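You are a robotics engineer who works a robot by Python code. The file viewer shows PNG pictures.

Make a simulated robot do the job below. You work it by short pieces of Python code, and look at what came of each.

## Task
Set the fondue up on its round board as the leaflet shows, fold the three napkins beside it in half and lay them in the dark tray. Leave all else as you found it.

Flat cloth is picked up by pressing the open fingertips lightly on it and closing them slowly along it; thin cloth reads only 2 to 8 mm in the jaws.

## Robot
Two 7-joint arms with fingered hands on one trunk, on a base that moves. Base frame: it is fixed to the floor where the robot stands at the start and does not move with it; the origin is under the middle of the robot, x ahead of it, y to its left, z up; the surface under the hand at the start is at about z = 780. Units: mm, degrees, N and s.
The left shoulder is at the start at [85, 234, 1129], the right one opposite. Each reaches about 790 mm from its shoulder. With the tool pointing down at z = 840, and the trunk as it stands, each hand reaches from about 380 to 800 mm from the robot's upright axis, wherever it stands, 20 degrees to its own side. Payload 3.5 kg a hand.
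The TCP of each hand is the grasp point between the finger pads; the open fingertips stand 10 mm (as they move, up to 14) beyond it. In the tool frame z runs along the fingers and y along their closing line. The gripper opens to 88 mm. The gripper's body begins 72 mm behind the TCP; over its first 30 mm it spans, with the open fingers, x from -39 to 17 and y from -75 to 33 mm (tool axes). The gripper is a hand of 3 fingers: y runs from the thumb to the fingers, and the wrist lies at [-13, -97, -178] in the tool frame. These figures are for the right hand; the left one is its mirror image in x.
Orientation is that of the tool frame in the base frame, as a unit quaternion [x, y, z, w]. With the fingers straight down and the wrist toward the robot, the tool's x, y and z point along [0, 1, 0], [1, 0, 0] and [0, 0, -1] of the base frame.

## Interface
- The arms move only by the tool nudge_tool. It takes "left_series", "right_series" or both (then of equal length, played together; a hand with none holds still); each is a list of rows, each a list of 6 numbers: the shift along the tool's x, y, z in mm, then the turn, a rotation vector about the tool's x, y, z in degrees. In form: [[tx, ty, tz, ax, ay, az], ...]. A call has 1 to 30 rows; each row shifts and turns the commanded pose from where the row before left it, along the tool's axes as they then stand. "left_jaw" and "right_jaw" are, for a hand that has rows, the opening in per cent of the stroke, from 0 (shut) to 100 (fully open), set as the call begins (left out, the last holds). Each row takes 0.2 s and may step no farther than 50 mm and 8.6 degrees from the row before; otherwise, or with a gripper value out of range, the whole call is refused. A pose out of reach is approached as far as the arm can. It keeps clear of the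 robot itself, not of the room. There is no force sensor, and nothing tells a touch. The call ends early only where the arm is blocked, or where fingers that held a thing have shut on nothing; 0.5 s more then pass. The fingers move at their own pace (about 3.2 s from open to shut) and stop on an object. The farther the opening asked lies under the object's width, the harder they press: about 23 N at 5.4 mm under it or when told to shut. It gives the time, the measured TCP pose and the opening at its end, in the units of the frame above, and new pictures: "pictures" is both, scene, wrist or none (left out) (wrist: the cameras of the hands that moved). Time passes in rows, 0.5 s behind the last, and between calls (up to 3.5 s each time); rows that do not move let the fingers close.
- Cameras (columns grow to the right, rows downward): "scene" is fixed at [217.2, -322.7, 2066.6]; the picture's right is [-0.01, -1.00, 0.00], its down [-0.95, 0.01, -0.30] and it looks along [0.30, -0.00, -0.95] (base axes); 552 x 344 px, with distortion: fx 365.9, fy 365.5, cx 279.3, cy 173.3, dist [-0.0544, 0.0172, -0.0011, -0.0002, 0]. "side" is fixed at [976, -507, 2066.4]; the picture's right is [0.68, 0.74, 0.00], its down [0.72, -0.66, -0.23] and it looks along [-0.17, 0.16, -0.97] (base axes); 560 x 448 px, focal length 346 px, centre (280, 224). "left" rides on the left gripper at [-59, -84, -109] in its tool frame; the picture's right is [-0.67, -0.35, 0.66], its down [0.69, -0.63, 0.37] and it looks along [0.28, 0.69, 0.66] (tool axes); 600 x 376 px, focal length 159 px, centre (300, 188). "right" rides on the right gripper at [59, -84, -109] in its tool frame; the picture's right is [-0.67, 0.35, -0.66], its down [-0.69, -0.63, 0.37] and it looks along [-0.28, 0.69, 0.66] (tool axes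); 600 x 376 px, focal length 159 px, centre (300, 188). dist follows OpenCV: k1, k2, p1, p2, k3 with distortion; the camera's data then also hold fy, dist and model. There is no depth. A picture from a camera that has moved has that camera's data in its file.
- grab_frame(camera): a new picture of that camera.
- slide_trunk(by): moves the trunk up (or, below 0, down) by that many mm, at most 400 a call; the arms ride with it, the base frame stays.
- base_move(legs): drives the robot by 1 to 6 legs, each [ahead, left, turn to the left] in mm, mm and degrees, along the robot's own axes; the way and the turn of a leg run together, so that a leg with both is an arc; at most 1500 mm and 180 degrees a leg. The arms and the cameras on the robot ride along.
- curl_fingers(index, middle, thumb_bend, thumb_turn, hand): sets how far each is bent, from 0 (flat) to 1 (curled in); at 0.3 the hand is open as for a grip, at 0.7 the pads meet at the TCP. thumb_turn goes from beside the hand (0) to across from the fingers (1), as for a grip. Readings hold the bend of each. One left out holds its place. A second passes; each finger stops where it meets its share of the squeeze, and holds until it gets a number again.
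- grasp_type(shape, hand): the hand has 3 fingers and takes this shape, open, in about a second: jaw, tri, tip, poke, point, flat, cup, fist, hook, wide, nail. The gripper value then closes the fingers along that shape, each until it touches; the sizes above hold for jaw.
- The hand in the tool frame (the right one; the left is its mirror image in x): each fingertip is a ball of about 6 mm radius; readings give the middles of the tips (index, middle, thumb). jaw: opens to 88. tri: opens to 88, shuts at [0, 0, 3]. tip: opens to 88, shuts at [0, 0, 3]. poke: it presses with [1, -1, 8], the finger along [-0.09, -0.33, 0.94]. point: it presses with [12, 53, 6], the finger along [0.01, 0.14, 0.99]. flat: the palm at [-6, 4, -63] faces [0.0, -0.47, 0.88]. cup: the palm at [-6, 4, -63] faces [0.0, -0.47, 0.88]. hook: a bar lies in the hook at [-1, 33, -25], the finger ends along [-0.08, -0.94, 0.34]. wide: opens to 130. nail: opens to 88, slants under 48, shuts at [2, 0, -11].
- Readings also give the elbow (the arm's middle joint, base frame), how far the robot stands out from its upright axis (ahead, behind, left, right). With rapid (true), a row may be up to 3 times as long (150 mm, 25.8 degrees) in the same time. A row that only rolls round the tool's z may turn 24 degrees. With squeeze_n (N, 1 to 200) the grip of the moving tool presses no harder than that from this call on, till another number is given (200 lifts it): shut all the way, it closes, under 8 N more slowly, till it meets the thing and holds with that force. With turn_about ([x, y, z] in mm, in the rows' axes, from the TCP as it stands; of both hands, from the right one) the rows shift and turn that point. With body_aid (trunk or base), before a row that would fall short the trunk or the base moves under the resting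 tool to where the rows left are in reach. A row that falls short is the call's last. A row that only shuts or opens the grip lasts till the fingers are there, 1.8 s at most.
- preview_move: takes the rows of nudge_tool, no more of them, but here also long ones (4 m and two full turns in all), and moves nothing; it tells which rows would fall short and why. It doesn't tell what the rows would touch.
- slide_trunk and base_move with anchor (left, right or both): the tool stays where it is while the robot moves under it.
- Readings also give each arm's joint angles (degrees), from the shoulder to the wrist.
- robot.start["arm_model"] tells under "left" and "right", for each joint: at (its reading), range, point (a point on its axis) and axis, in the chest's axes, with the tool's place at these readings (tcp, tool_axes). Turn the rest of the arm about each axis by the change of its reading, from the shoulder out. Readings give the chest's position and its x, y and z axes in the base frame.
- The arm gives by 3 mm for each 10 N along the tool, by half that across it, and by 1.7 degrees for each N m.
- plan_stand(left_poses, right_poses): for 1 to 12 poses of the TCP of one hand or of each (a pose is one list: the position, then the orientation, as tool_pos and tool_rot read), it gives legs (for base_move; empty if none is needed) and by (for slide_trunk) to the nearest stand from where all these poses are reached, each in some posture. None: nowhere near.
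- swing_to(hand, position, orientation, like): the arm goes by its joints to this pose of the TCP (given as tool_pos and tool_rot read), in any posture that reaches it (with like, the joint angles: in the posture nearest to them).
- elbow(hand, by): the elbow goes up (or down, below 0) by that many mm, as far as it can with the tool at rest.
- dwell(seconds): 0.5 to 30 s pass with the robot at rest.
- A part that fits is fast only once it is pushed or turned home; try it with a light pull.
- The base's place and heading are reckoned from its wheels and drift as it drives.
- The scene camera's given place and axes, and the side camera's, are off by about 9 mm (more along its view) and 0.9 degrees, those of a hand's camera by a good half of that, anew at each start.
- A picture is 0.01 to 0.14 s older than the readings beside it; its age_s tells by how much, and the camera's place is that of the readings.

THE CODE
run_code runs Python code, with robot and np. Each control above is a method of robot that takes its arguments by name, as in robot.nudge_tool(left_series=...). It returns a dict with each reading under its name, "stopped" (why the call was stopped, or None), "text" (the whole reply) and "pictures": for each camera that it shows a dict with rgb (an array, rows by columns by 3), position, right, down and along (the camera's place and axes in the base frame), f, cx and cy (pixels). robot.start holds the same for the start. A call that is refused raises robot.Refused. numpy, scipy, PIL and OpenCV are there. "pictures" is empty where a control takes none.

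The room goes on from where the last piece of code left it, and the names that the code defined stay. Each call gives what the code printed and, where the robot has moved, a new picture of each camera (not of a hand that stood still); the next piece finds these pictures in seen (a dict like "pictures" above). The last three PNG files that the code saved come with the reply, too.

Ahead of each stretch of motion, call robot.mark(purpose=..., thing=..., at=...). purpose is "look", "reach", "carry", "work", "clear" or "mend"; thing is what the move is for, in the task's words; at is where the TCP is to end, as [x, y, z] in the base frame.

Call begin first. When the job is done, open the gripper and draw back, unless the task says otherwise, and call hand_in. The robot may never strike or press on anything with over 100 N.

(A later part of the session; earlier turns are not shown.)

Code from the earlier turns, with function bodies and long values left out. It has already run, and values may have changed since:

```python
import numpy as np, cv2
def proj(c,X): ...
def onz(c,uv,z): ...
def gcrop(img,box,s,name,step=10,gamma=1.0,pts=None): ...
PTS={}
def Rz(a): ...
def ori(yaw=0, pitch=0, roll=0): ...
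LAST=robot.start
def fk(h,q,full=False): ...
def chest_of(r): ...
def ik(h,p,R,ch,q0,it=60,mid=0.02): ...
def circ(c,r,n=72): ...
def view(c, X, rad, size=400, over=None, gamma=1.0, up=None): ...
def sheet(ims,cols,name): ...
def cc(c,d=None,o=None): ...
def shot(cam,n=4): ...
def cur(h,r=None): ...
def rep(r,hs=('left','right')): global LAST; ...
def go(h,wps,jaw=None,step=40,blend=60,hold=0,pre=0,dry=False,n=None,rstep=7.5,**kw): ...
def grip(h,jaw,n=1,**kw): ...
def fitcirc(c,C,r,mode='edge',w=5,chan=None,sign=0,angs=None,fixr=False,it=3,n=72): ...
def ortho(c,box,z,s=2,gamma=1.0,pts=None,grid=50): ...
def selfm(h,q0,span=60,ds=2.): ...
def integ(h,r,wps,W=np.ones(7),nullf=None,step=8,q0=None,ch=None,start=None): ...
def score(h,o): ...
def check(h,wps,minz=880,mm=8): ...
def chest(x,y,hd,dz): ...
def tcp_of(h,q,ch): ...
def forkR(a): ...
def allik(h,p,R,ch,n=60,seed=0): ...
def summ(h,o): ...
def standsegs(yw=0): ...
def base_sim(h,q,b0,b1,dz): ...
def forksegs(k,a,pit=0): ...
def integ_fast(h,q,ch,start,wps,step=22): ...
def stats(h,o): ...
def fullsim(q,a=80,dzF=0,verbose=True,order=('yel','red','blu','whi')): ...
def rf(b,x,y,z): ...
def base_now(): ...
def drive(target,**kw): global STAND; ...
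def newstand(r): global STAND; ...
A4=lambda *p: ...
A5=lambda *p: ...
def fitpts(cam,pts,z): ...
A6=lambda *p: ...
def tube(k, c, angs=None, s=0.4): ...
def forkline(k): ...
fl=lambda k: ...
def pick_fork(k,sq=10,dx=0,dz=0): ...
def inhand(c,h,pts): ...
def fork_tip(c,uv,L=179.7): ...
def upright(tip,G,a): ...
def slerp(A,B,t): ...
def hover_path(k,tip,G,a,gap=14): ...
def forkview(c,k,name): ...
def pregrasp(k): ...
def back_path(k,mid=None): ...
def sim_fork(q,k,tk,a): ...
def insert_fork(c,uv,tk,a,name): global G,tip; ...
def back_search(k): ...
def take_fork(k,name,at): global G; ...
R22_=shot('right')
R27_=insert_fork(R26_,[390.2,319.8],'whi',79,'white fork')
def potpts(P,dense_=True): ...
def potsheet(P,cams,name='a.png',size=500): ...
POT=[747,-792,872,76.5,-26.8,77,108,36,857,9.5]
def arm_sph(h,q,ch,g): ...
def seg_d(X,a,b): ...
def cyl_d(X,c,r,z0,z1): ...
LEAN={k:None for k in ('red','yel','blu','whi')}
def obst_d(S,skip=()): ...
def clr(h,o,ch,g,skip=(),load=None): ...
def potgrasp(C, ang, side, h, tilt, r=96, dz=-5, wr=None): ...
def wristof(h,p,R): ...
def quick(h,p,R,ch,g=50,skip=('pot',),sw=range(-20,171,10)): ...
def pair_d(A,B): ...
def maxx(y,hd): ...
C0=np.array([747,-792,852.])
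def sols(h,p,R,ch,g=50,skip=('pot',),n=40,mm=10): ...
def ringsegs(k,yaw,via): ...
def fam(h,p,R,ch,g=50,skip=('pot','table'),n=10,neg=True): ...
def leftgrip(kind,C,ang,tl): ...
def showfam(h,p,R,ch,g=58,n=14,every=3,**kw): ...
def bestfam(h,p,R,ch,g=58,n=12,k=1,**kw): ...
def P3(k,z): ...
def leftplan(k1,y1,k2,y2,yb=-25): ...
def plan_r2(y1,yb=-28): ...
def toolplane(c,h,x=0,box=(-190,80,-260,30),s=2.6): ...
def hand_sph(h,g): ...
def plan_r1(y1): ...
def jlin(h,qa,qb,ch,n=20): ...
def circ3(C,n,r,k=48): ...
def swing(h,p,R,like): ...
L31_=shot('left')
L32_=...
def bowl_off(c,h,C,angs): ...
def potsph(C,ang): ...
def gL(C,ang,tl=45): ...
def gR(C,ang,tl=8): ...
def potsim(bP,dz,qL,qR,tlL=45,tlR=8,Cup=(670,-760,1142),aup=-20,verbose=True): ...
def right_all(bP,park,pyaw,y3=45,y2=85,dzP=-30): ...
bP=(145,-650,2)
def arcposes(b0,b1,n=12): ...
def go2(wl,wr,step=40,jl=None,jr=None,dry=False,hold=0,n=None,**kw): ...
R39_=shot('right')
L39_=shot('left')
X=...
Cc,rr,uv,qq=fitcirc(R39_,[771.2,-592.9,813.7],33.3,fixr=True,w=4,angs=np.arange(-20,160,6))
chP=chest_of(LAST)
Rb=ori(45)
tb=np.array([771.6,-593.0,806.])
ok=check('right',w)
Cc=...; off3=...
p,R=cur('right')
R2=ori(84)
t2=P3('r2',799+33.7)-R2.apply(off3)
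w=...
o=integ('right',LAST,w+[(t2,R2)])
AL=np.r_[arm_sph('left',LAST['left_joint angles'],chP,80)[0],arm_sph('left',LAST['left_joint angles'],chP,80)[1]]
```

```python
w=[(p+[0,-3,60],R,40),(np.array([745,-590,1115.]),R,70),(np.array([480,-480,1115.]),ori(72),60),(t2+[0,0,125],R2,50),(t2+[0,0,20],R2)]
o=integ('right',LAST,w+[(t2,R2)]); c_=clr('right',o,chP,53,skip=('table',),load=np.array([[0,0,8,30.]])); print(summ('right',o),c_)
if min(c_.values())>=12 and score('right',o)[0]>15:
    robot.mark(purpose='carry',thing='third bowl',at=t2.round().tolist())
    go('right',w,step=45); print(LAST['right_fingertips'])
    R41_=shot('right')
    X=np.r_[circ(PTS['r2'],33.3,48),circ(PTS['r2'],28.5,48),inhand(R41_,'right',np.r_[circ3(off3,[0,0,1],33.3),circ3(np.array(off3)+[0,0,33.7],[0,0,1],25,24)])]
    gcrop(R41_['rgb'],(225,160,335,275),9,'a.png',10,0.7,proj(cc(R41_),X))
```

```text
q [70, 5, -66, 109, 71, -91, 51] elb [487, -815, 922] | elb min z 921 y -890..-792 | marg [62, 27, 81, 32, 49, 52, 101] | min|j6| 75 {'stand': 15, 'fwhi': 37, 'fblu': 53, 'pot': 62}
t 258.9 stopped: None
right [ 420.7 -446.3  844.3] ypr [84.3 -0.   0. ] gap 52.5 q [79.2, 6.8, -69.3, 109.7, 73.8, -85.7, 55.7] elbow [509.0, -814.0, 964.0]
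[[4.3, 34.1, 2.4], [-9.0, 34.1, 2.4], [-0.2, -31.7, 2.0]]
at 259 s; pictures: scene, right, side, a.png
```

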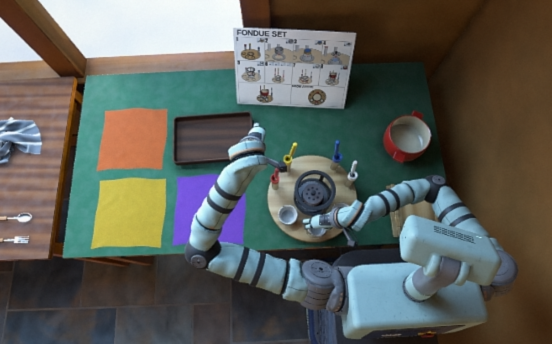

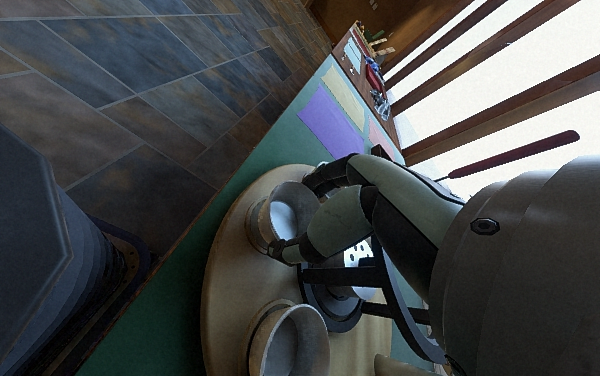

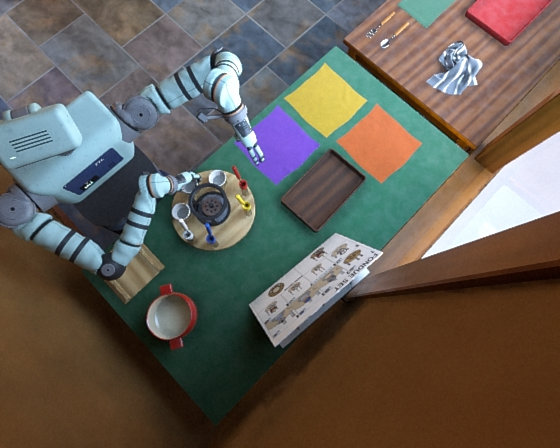

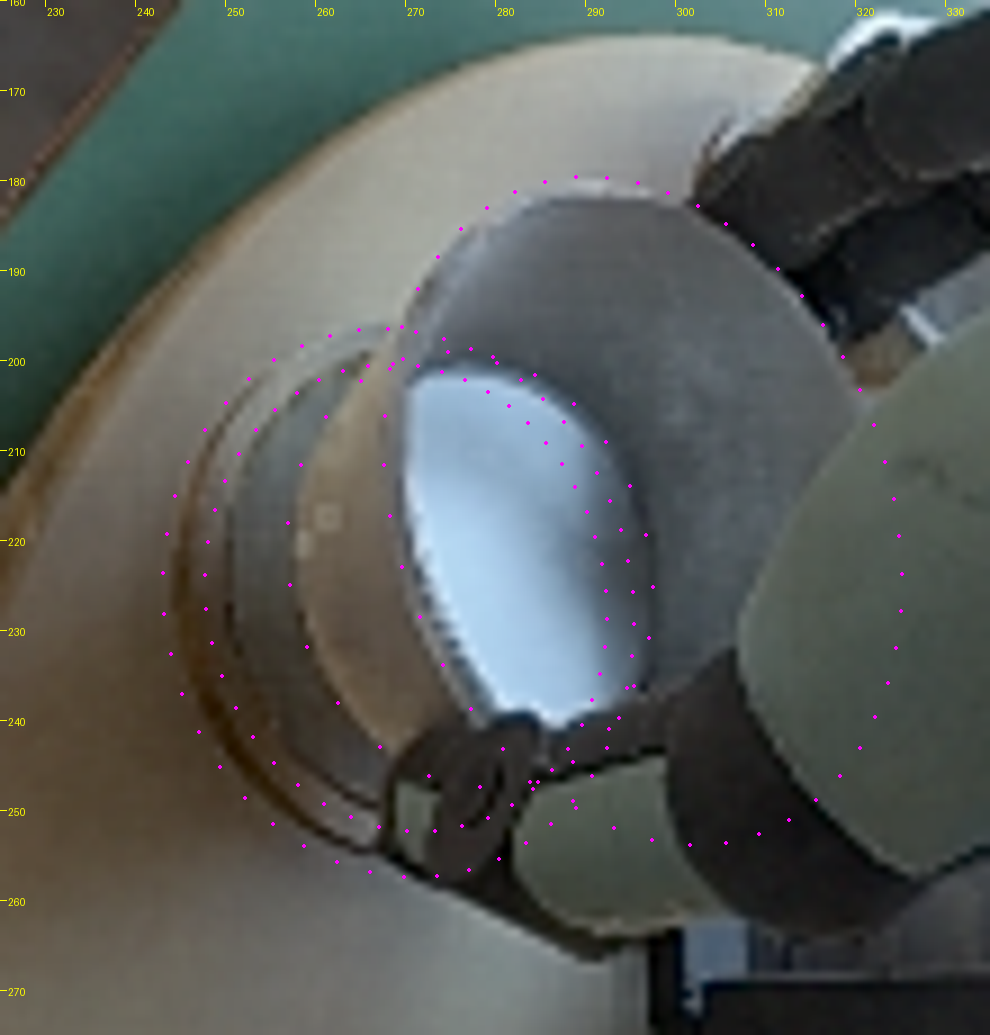

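```python
c=cc(R41_); u0=proj(c,PTS['r2'])[0]; d=onz(c,u0+[2.2,-0.9],PTS['r2'][2])-PTS['r2']; print(d, LAST['trunk travel left (down, up)'])
t5=t2+d*0.8
go('right',[(t5+[0,0,10],R2,3),(t5,R2)],step=12)
robot.mark(purpose='clear',thing='third bowl',at=[424,-445,900])
grip('right',78)
R42_=shot('right')
X=np.r_[circ(PTS['r2']+d*.8,33.3,48),circ(P3('r2',832.7)+d*.8,33.5,48)]
gcrop(R42_['rgb'],(225,160,335,275),9,'a.png',10,0.7,proj(cc(R42_),X))
```

```text
[1.99925644 2.4389639  0.        ] [-168.0, 287.0]
t 260.1 stopped: None
right [ 423.8 -443.2  825.2] ypr [83.8 -0.1  0.1] gap 52.5 q [77.2, 6.3, -70.9, 107.6, 70.9, -83.5, 53.9] elbow [504.0, -815.0, 953.0]
t 261.2 stopped: None
right [ 423.9 -443.2  825. ] ypr [83.8 -0.1  0.1] gap 77.1 q [77.2, 6.3, -70.9, 107.6, 70.9, -83.5, 53.9] elbow [504.0, -815.0, 953.0]
[[4.7, 44.7, 3.3], [-10.0, 45.6, 3.4], [0.1, -45.5, 2.4]]
at 261 s; pictures: scene, right, side, a.png
```

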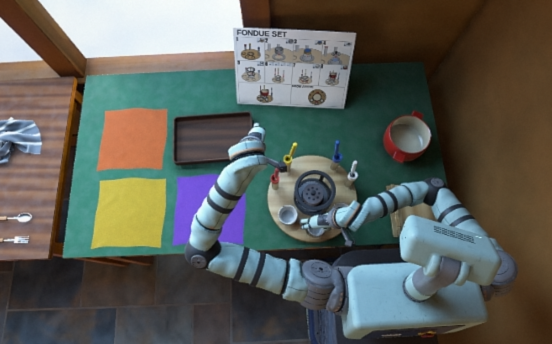

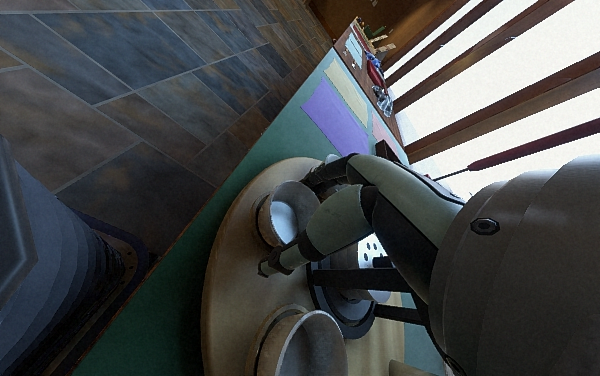

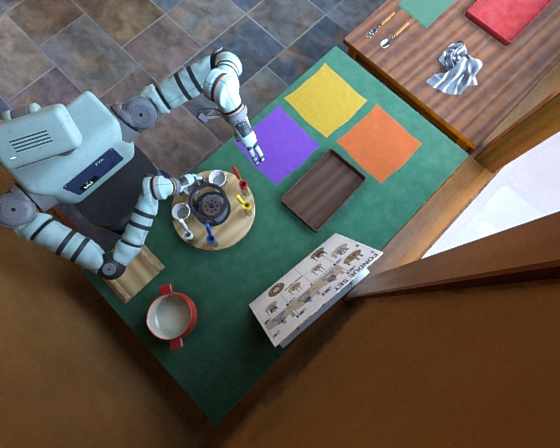

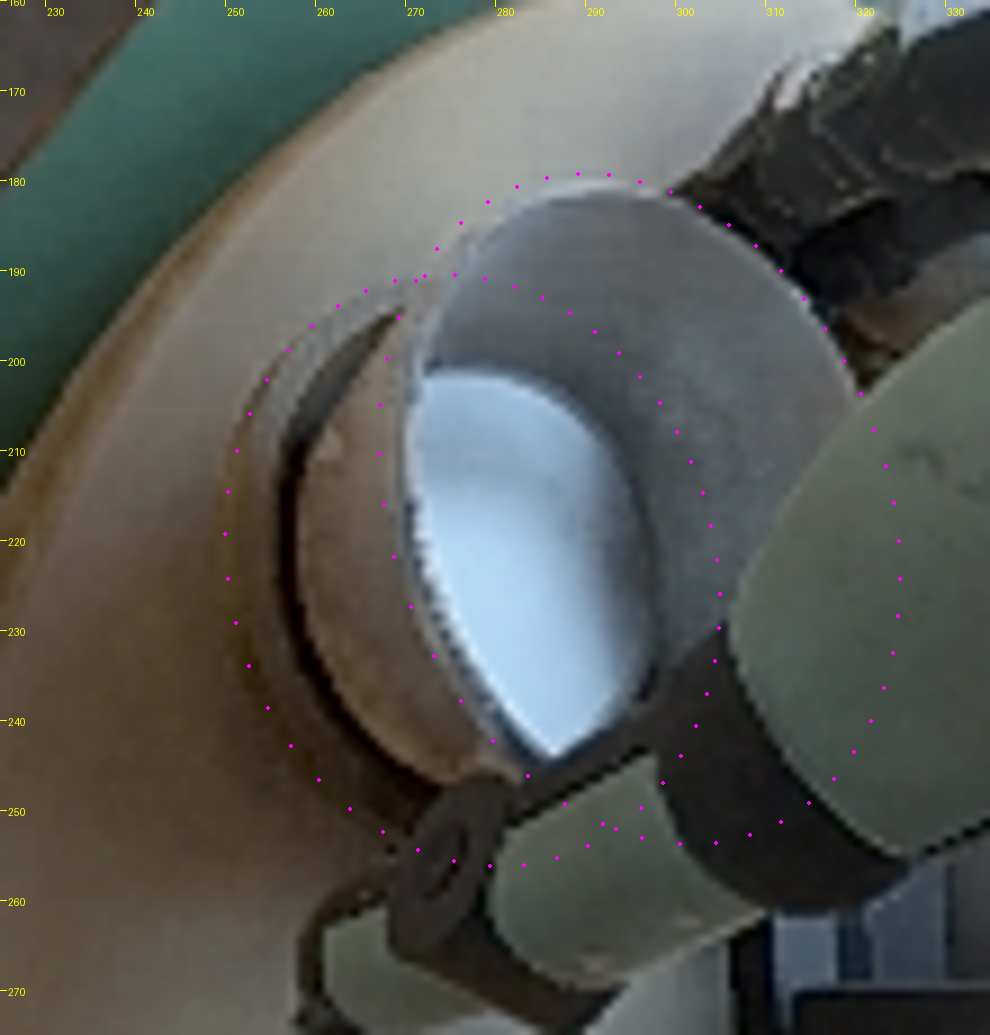

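```python
chP=chest_of(LAST); p,R=cur('right'); pR,RR_=gR(C0,-26.8)
for via in ([[480,-490,1100],[770,-740,1090]],[[490,-485,1100],[790,-690,1085]]):
    w=[(p+[0,0,90],R,45),(np.array(via[0],float),ori(75),60),(np.array(via[1],float),ori(62),90),(pR-RR_.apply([0,0,60]),RR_)]
    o=integ('right',LAST,w+[(pR,RR_)]); print(summ('right',o),clr('right',o,chP,70,skip=('table','pot')))
ims=[]
for c in (L39_,L31_,L32_,R27_,R22_,R41_):
    ims.append(view(c,[536.5,-439,895],85,500,over=[circ([536.5,-439,901],70,48),circ([536.5,-439,901],59,48),circ([536.5,-439,894],55,48)],gamma=0.55)[0])
sheet(ims,3,'a.png')
```

```text
q [68, 37, -24, 59, 96, -86, -23] elb [502, -987, 979] | elb min z 958 y -996..-801 | marg [63, 29, 77, 33, 43, 55, 107] | min|j6| 83 {'stand': 15, 'wall': 16, 'fwhi': 45, 'fblu': 71}
q [69, 38, -26, 59, 97, -85, -23] elb [502, -990, 981] | elb min z 958 y -997..-801 | marg [63, 29, 77, 33, 47, 57, 108] | min|j6| 83 {'stand': 15, 'wall': 15, 'fblu': 53, 'fwhi': 54}
at 261 s; pictures: a.png
```

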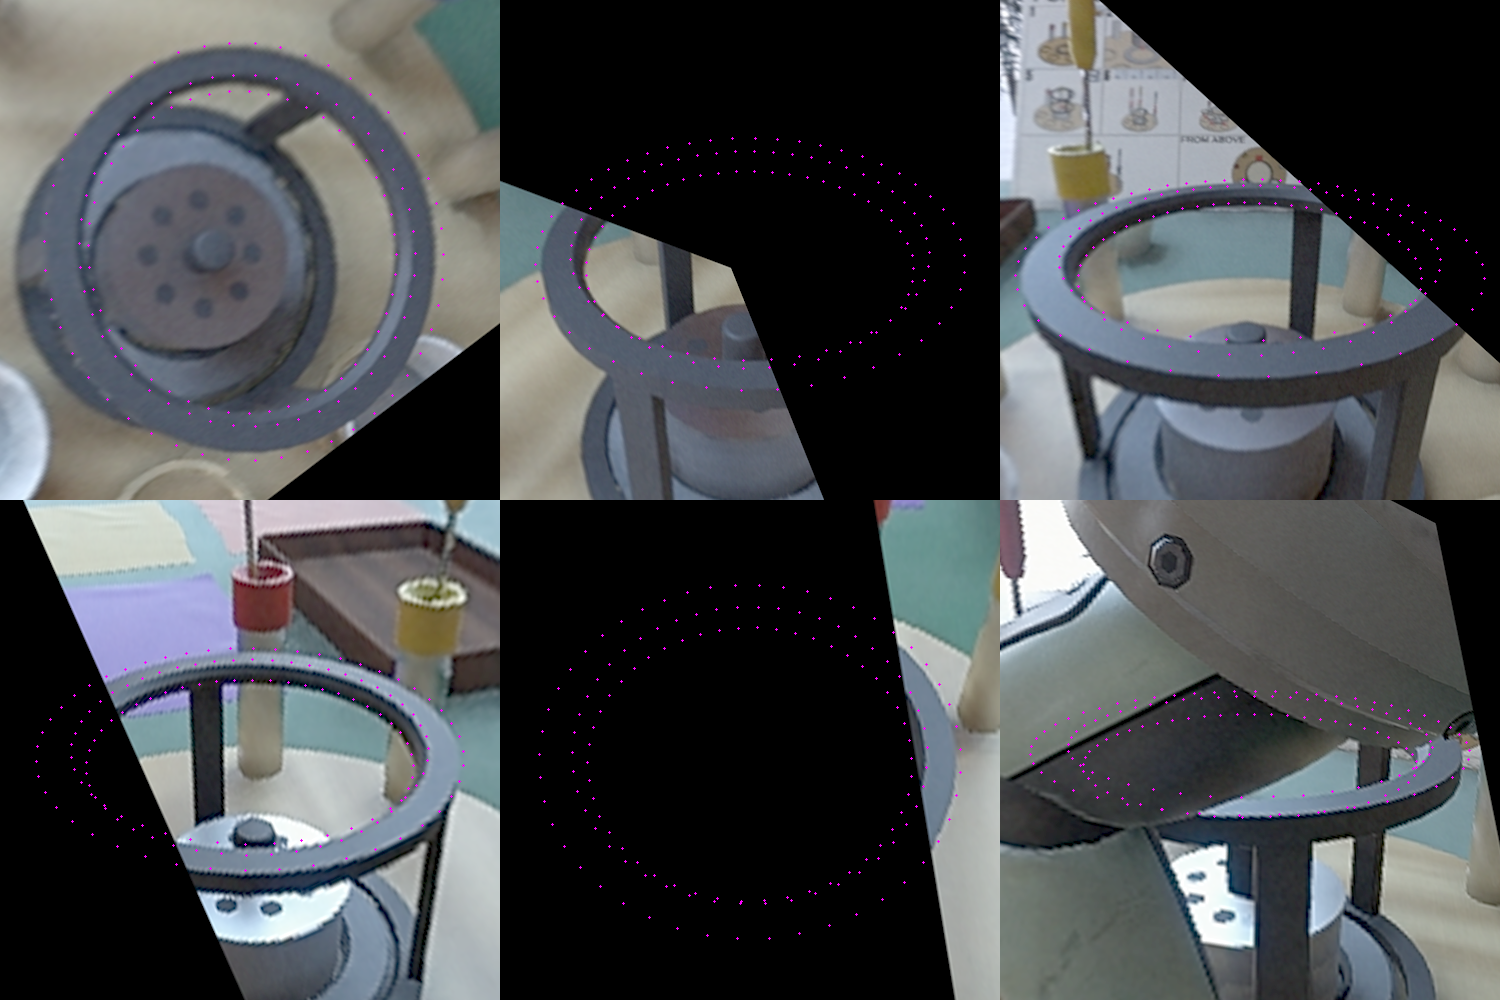

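```python
w=[(p+[0,0,90],R,45),(np.array([480,-490,1100.]),ori(75),60),(np.array([760,-700,1090.]),ori(64),70),(np.array([815,-780,1010.]),RR_)]
o=integ('right',LAST,w); print(summ('right',o),clr('right',o,chP,70,skip=('table',)))
robot.mark(purpose='reach',thing='pot (far handle)',at=pR.round().tolist())
go('right',w,step=45,jaw=None)
R43_=shot('right')
w=[(pR-RR_.apply([0,0,60]),RR_,30),(pR,RR_)]
o=integ('right',LAST,w); print(summ('right',o),clr('right',o,chest_of(LAST),70,skip=('table','pot')))
view(R43_,[790,-815,857],100,800,over=potpts(POT),gamma=0.7)[0].save('a.png')
```

```text
q [84, 40, -28, 66, 106, -101, 0] elb [529, -974, 1061] | elb min z 958 y -974..-801 | marg [63, 29, 77, 33, 44, 55, 107] | min|j6| 83 {'stand': 15, 'wall': 38, 'fwhi': 47, 'fblu': 64}
t 265.6 stopped: None
right [ 815.7 -780.3 1010.1] ypr [63.3 -0.1 -7.9] gap 77.4 q [83.9, 41.2, -27.9, 67.9, 106.4, -101.6, 1.8] elbow [527.0, -984.0, 1058.0]
q [67, 38, -24, 62, 96, -86, -21] elb [499, -996, 976] | elb min z 975 y -1003..-983 | marg [87, 61, 119, 60, 57, 63, 151] | min|j6| 86 {'wall': 9, 'fblu': 283, 'fwhi': 292, 'stand': 360}
at 266 s; pictures: scene, right, side, a.png
```

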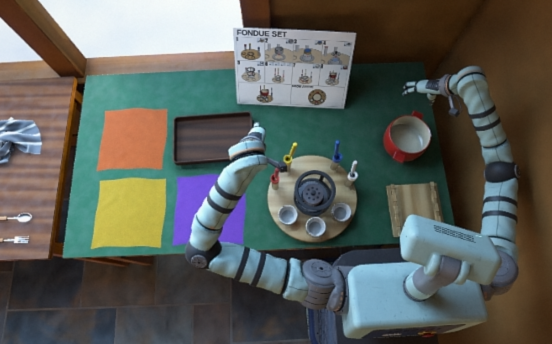

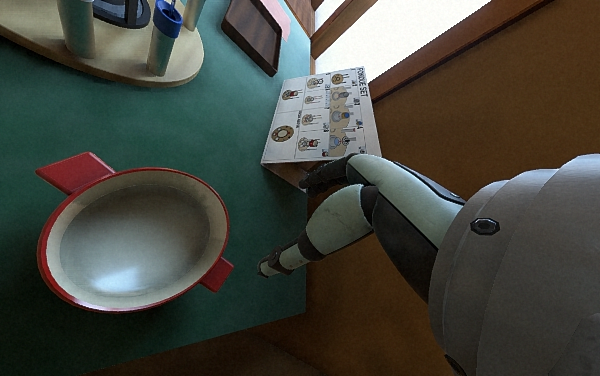

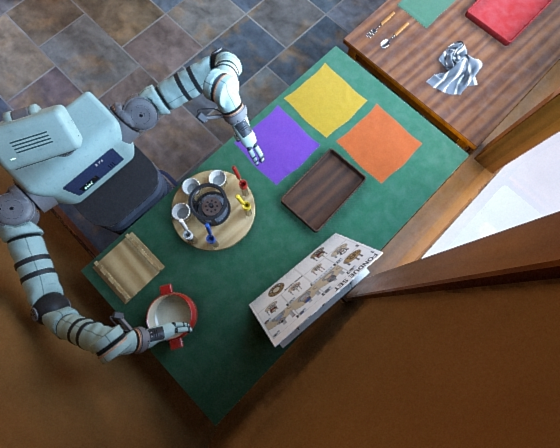

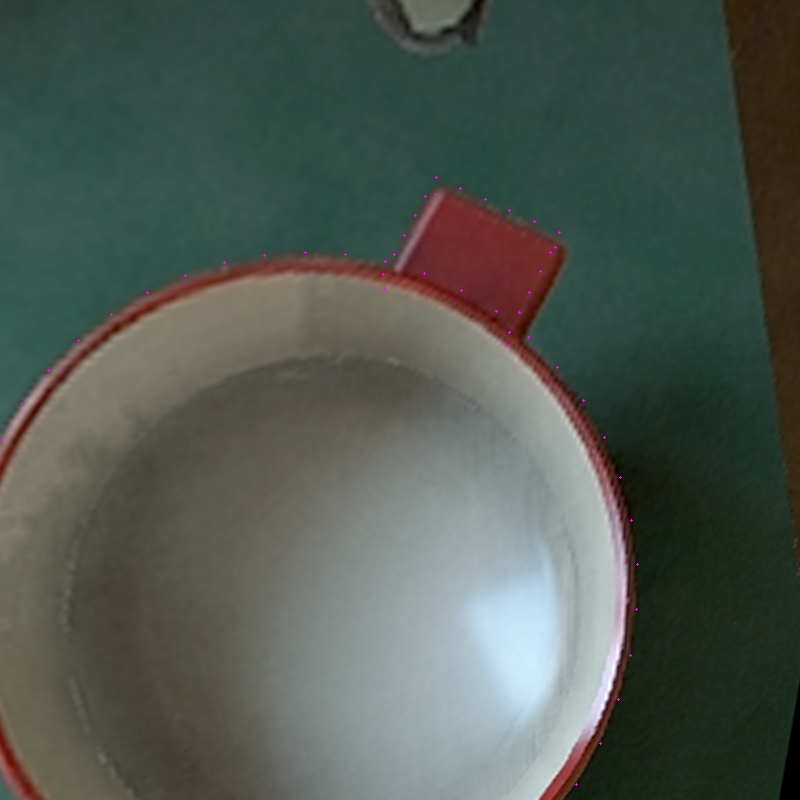

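```python
Cc,rr,uv,qq=fitcirc(R43_,[747,-792,872],75.5,w=3.5,chan=[1,-1,0],sign=-1); print(Cc,rr,qq)
Cc2,rr2,uv,qq=fitcirc(R39_,[747,-792,872],75.5,w=3.5,chan=[1,-1,0],sign=-1,angs=np.arange(-20,110,4),fixr=True); print(Cc2,rr2,qq)
im=ortho(R43_,(625,870,-880,-705),857,4.5,0.7,grid=10); im.save('a.png')
chP=chest_of(LAST); pre=pR-RR_.apply([0,0,60]); qq_,e,P=ik('right',pre,RR_,chP,LAST['right_joint angles'],mid=0)
SM=selfm('right',qq_,span=30,ds=3)
for k in range(-24,1,4): print(k,SM[k].round(),(chP[1]@fk('right',SM[k],True)[2][3]+chP[0]).round())
```

```text
[ 746.33517211 -791.55333042  872.        ] 75.87985787506304 (72, 0.12)
[ 746.63550302 -790.99053887  872.        ] 75.5 (33, 0.1)
-24 [  72.   12.   24.   64.   69. -124.  -18.] [ 515. -884.  956.]
-20 [  70.   17.   16.   64.   75. -120.  -15.] [ 514. -905.  956.]
-16 [  69.   22.    8.   64.   81. -115.  -14.] [ 513. -927.  959.]
-12 [  69.   27.   -0.   64.   86. -110.  -13.] [ 512. -947.  966.]
-8 [  69.   31.   -8.   64.   91. -104.  -13.] [ 510. -966.  975.]
-4 [ 70.  36. -16.  64.  95. -98. -13.] [ 510. -983.  987.]
0 [ 72.  40. -25.  64. 100. -92. -14.] [ 509. -997. 1002.]
at 266 s; pictures: a.png
```

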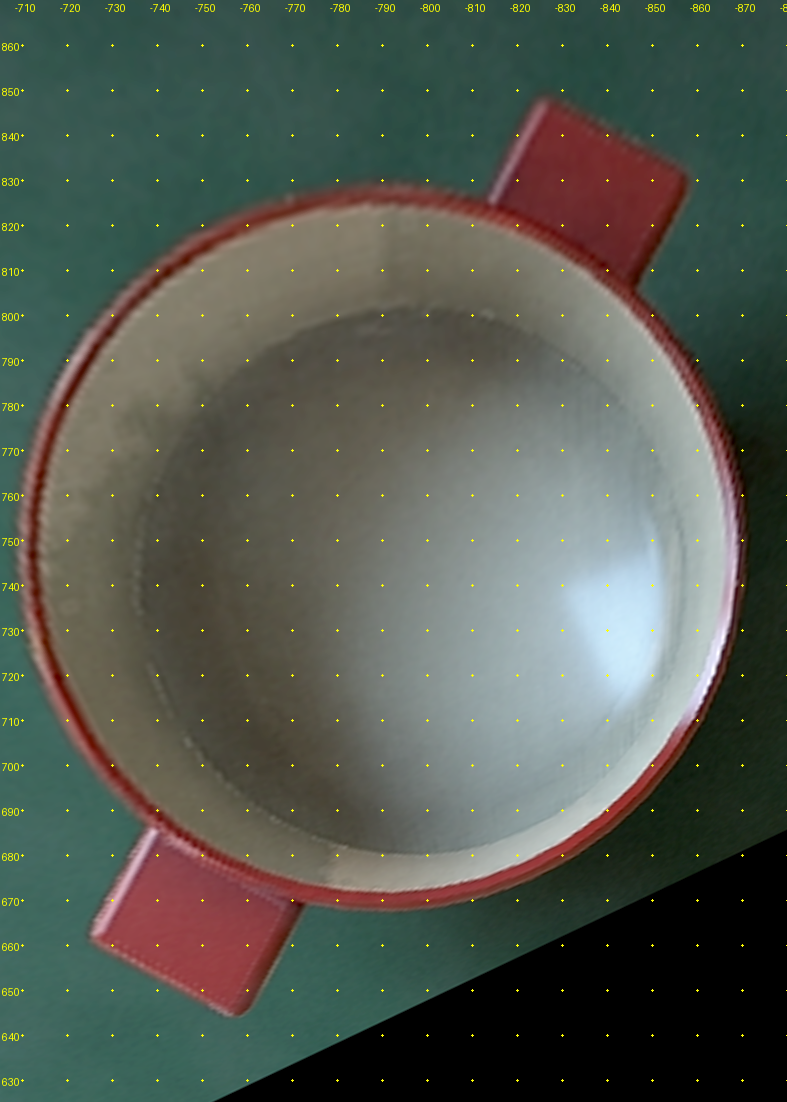

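```python
POT=[746.5,-791.5,872,75.8,-28.2,76,106.5,36.5,857,9.5]; C0=np.array([746.5,-791.5,852.2]); A0=-28.2
def gL(C,ang,tl=45): return potgrasp(C,ang,-1,'left',tl,r=92,dz=-0.3,wr=-1)
def gR(C,ang,tl=8): return potgrasp(C,ang,1,'right',tl,r=91.5,dz=0.3,wr=-1)
def allsph(h,q,ch,g): a=arm_sph(h,q,ch,g); return np.r_[a[0],a[1]]
pR,RR_=gR(C0,A0); preR=pR-RR_.apply([0,0,45]); qRpre,e,P=ik('right',preR,RR_,chP,SM[-16],mid=0); print(qRpre.round(),P[3].round())
J=jlin('right',LAST['right_joint angles'],qRpre,chP,6)
for q,E in J: print('  ',tcp_of('right',q,chP)[0].round(),E.round())
print(clr('right',J,chP,77,skip=('table',)))
pL,RL=gL(C0,A0); preL=pL-RL.apply([0,0,45]); qLp=np.array(LAST['left_joint angles'])
qB,e,P=ik('left',pL,RL,chP,[113,4,-105,89,90,-114,-130],mid=0); print('qB',qB.round(),P[3].round())
hi=np.array([600,-700,1140.])
o=integ('left',None,[(preL,RL,20),(preL+[-5,5,70],RL,40),(hi,RL)],q0=qB,ch=chP,start=(pL,RL)); qH=o[-1][0]; print('qH',qH.round(),summ('left',o),clr('left',o,chP,70,skip=('pot','table')))
SR=allsph('right',qRpre,chP,77); print('pair',min(pair_d(SR,allsph('left',x[0],chP,70)) for x in o[::3]))
J=jlin('left',qLp,qH,chP,11)
for q,E in J: pp,RR=tcp_of('left',q,chP); print('  ',pp.round(),E.round(),wristof('left',pp,RR).round())
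print(clr('left',jlin('left',qLp,qH,chP,30),chP,80))
```

```text
[  67.   21.    7.   66.   79. -114.  -14.] [ 507. -927.  949.]
   [ 809. -785. 1014.] [ 528. -982. 1059.]
   [ 816. -787. 1001.] [ 528. -971. 1037.]
   [ 822. -794.  983.] [ 526. -960. 1015.]
   [ 825. -804.  960.] [ 522. -949.  993.]
   [ 826. -817.  931.] [ 516. -938.  971.]
   [ 822. -832.  897.] [ 507. -927.  949.]
{'pot': 18, 'wall': 31, 'fblu': 280, 'fwhi': 290}
qB [ 113.    5. -104.   88.   89. -113. -132.] [ 518. -524. 1117.]
qH [ 146.   31.  -87.  107.  127. -126. -138.] q [146, 31, -87, 107, 127, -126, -138] elb [450, -441, 1318] | elb min z 1122 y -522..-441 | marg [24, 29, 43, 36, 37, 38, 34] | min|j6| 113 {'fwhi': 36, 'fblu': 97, 'stand': 152, 'fyel': 155}
pair 49.71864103058864
   [ 591. -270. 1145.] [ 319. -123. 1137.] [ 495. -251. 1324.]
   [ 608. -294. 1132.] [ 353. -133. 1127.] [ 520. -274. 1314.]
   [ 628. -326. 1126.] [ 388. -151. 1125.] [ 542. -309. 1309.]
   [ 648. -369. 1128.] [ 421. -174. 1132.] [ 557. -356. 1309.]
   [ 663. -419. 1135.] [ 451. -204. 1148.] [ 563. -412. 1312.]
   [ 671. -477. 1146.] [ 474. -238. 1170.] [ 558. -472. 1315.]
   [ 668. -537. 1155.] [ 489. -276. 1197.] [ 543. -533. 1315.]
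   [ 656. -595. 1160.] [ 494. -317. 1228.] [ 520. -591. 1310.]
   [ 637. -645. 1158.] [ 489. -359. 1260.] [ 491. -644. 1299.]
   [ 617. -681. 1150.] [ 474. -401. 1291.] [ 462. -688. 1280.]
   [ 600. -700. 1140.] [ 450. -441. 1318.] [ 435. -722. 1257.]
{'fblu': 56, 'fyel': 62, 'fwhi': 77, 'fred': 87}
at 266 s; pictures: none, as the robot has not moved
```

```python
r=swing('right',preR,RR_,qRpre)
hi=np.array([622,-705,1130.])
o=integ('left',None,[(preL,RL,20),(preL+[-5,5,70],RL,40),(hi,RL)],q0=qB,ch=chP,start=(pL,RL)); qH=o[-1][0]; print(qH.round(),clr('left',jlin('left',qLp,qH,chP,30),chP,80))
robot.mark(purpose='reach',thing='pot (near handle)',at=pL.round().tolist())
r=swing('left',hi,RL,qH)
chP=chest_of(LAST)
w=[(preL+[-5,5,70],RL,40),(preL,RL)]
o=integ('left',LAST,w+[(pL,RL)]); print(summ('left',o),clr('left',o,chP,70,skip=('pot','table')))
SR=allsph('right',LAST['right_joint angles'],chP,77); print('pair',min(pair_d(SR,allsph('left',x[0],chP,70)) for x in o[::3]))
go('left',w+[(pL,RL)],dry=True)
```

```text
t 266.9 stopped: None
right [ 822.  -831.5  896.7] ypr [61.9  0.  -7.9] gap 77.4 q [66.0, 22.9, 5.7, 68.7, 81.4, -114.0, -11.2] elbow [503.0, -939.0, 946.0]
[ 142.   30.  -87.  104.  123. -125. -141.] {'fblu': 50, 'fyel': 58, 'fwhi': 76, 'fred': 86}
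t 270.9 stopped: None
left [ 622.3 -705.6 1130.3] ypr [ 61.9   0.3 -45. ] gap 80.9 q [143.4, 30.1, -87.1, 104.6, 123.5, -124.6, -140.6] elbow [458.0, -448.0, 1309.0]
q [114, 5, -104, 89, 91, -113, -131] elb [517, -529, 1123] | elb min z 1123 y -528..-451 | marg [27, 28, 43, 37, 40, 40, 32] | min|j6| 112 {'fwhi': 39, 'fblu': 99, 'stand': 154, 'fyel': 160}
pair 54.55706438176931
9 rows; every row is in reach
left fingertips at the last pose, as now bent (base frame): [[689.0, -716.0, 853.0], [681.0, -711.0, 843.0], [641.0, -794.0, 851.0]]
at 271 s; pictures: scene, right, left, side
```

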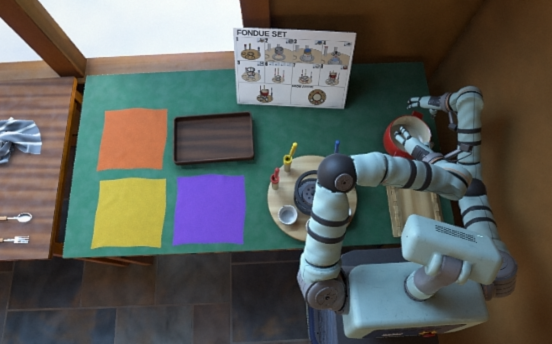

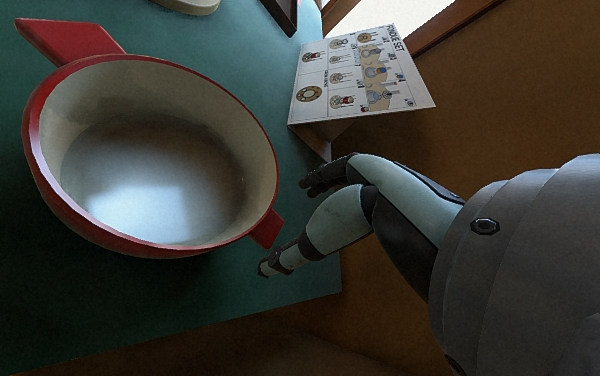

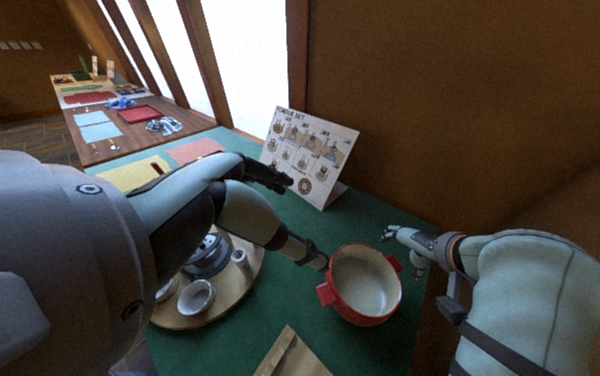

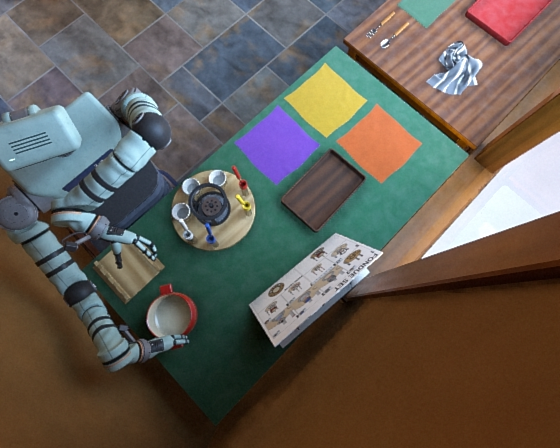

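```python
go('left',w,jaw=60,step=40)
L44_=shot('left'); R44_=shot('right')
a=view(L44_,[665,-748,853],45,600,over=potpts(POT),gamma=0.7)[0]; b=view(R44_,[828,-835,853],45,600,over=potpts(POT),gamma=0.7)[0]; c=view(R44_,[665,-748,853],45,600,over=potpts(POT),gamma=0.7)[0]
sheet([a,b,c],3,'a.png')
```

```text
t 272.9 stopped: None
left [ 635.9 -733.6  883.4] ypr [ 61.6  -0.3 -44.8] gap 61.2 q [119.9, 9.3, -103.3, 100.0, 96.9, -116.7, -124.0] elbow [514.0, -519.0, 1160.0]
at 273 s; pictures: scene, left, side, a.png
```

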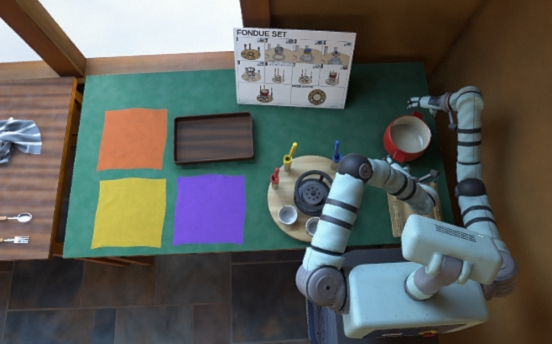

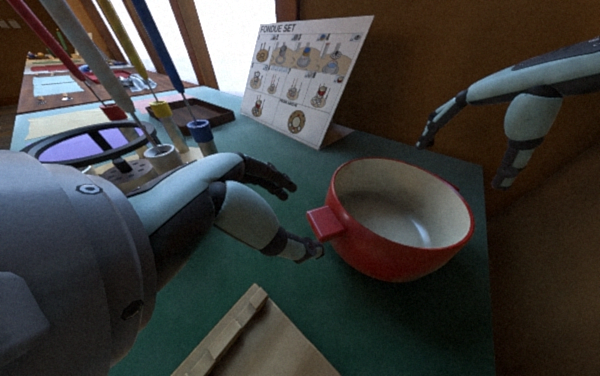

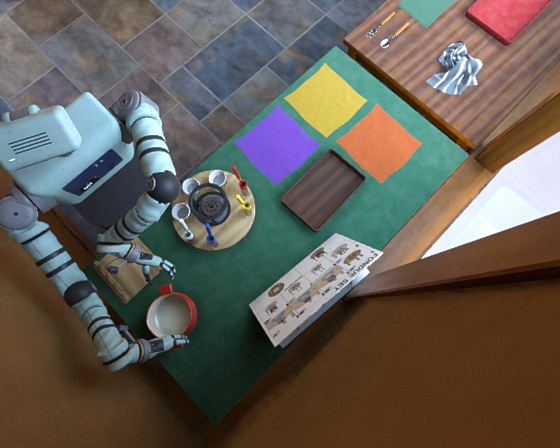

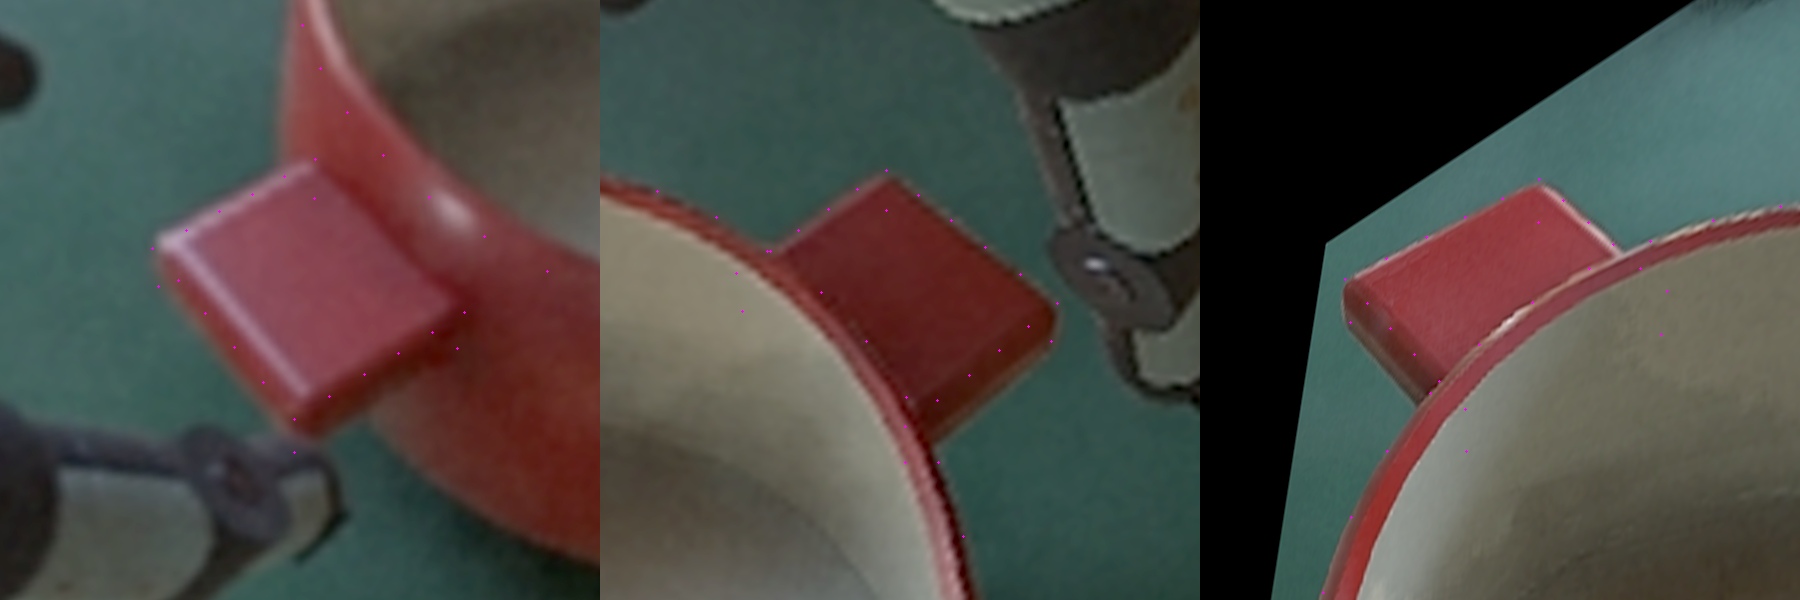

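```python
print(check('left',[(pL,RL)]),check('right',[(pR,RR_)]))
r=go2([(pL,RL)],[(pR,RR_)],step=14,jl=56,jr=56)
def inpot(X,C=None,A=None): return Rz(-(A0 if A is None else A)).apply(np.atleast_2d(X)-(C0 if C is None else C))
for h in('left','right'):
    p,R=cur(h); print(h,inpot(p+R.apply(LAST[h+'_fingertips'])).round(1).tolist())
L45_=shot('left'); R45_=shot('right')
a=view(L45_,[665,-748,853],50,700,over=potpts(POT),gamma=0.6)[0]; b=view(R45_,[828,-835,853],50,700,over=potpts(POT),gamma=0.6)[0]
sheet([a,b],2,'a.png')
```

```text
model: q [114, 5, -104, 89, 91, -113, -131] elb [517, -528, 1122] | elb min z 1121 y -528..-521 | marg [51, 28, 43, 46, 67, 48, 41] | min|j6| 113
model: q [63, 22, 5, 65, 77, -107, -19] elb [496, -936, 931] | elb min z 930 y -938..-936 | marg [104, 45, 141, 63, 83, 51, 153] | min|j6| 107
True True
t 274.9 stopped: None
left [ 665.8 -747.7  852.5] ypr [ 62.1  -0.1 -45. ] gap 57.1 q [114.0, 5.5, -104.3, 89.2, 89.9, -113.1, -130.6] elbow [516.0, -527.0, 1123.0]
right [ 826.3 -834.   852.6] ypr [61.8  0.1 -8. ] gap 56.0 q [63.0, 21.7, 5.0, 65.9, 77.0, -106.7, -18.1] elbow [494.0, -938.0, 930.0]
left [[-85.7, 34.7, 1.6], [-96.3, 34.6, -8.7], [-89.0, -34.6, -1.6]]
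right [[85.8, 34.0, -4.8], [99.6, 33.7, -1.0], [91.2, -34.4, -2.7]]
at 275 s; pictures: scene, right, left, side, a.png
```

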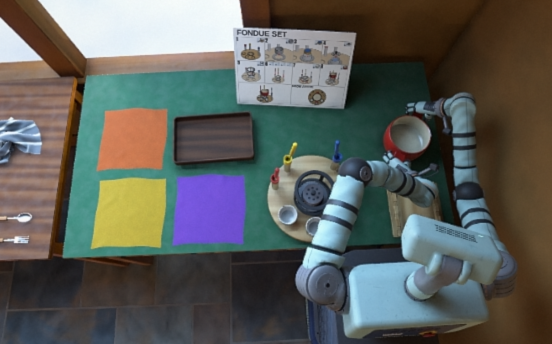

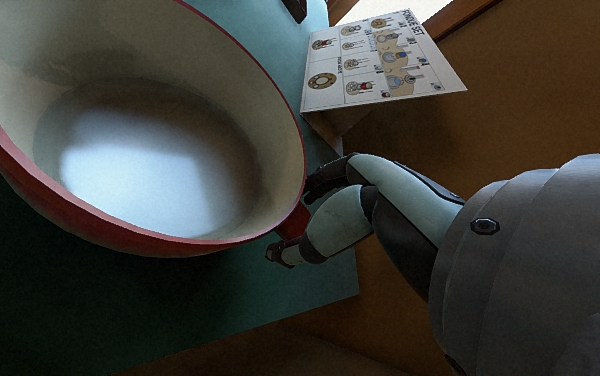

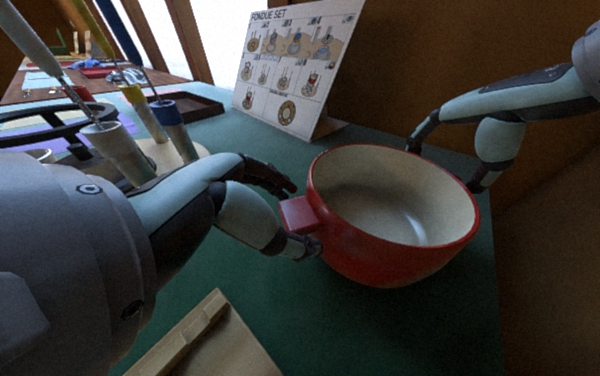

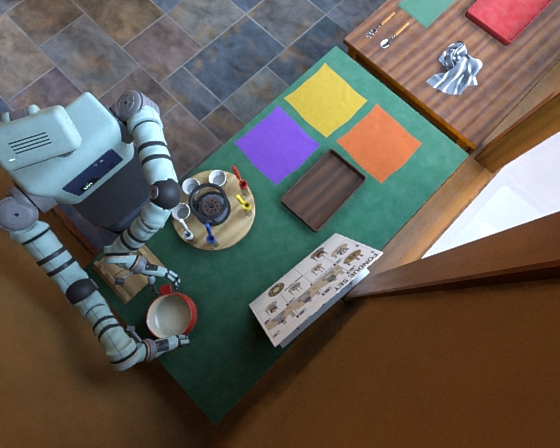

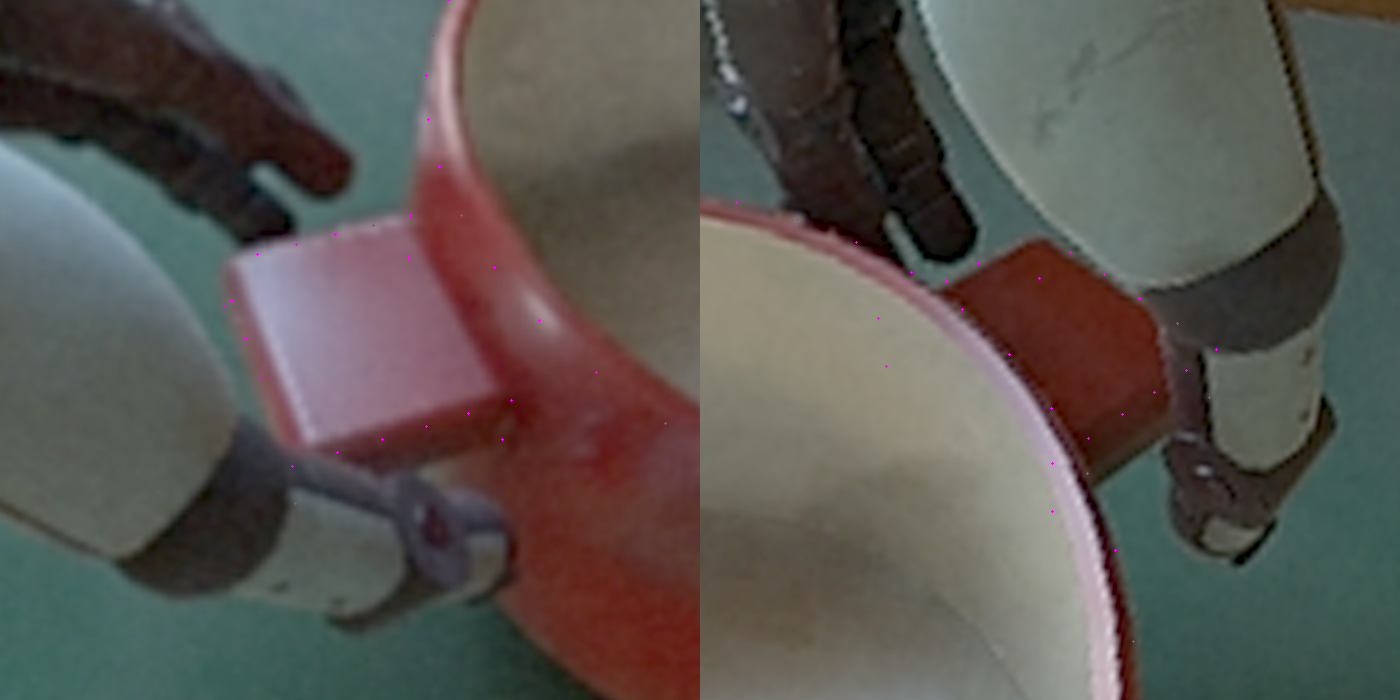

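```python
def grip2(jl,jr,n=1,**kw):
    r=robot.nudge_tool(left_series=[[0]*6]*n,right_series=[[0]*6]*n,left_jaw=float(np.clip(jl/88*100,0,100)),right_jaw=float(np.clip(jr/88*100,0,100)),**kw); rep(r); print(r['left_fingertips'],r['right_fingertips']); return r
r=grip2(0,0,squeeze_n=200)
for h in('left','right'):
    p,R=cur(h); print(h,inpot(p+R.apply(LAST[h+'_fingertips'])).round(1).tolist())
L46_=shot('left'); R46_=shot('right')
a=view(L46_,[665,-748,853],50,700,over=potpts(POT),gamma=0.6)[0]; b=view(R46_,[828,-835,853],50,700,over=potpts(POT),gamma=0.6)[0]
sheet([a,b],2,'a.png')
```

```text
t 276.8 stopped: None
left [ 666.4 -747.8  851.7] ypr [ 62.2  -0.2 -45.1] gap 29.9 q [113.9, 5.5, -104.3, 89.1, 89.7, -112.9, -130.7] elbow [516.0, -527.0, 1122.0]
right [ 826.3 -833.8  852.2] ypr [62.  0. -8.] gap 30.7 q [62.9, 21.7, 5.0, 65.9, 77.1, -106.8, -18.2] elbow [494.0, -938.0, 930.0]
[[-5.3, 21.9, 4.1], [8.9, 19.5, 3.8], [-0.3, -24.2, 2.9]] [[3.7, 21.5, 2.6], [-9.9, 22.3, 2.7], [-0.4, -23.1, 2.0]]
left [[-84.8, 22.6, 0.3], [-95.0, 20.1, -9.6], [-88.8, -23.6, -2.3]]
right [[86.9, 22.0, -3.1], [100.4, 22.8, -1.3], [91.1, -22.6, -1.9]]
at 277 s; pictures: scene, right, left, side, a.png
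```

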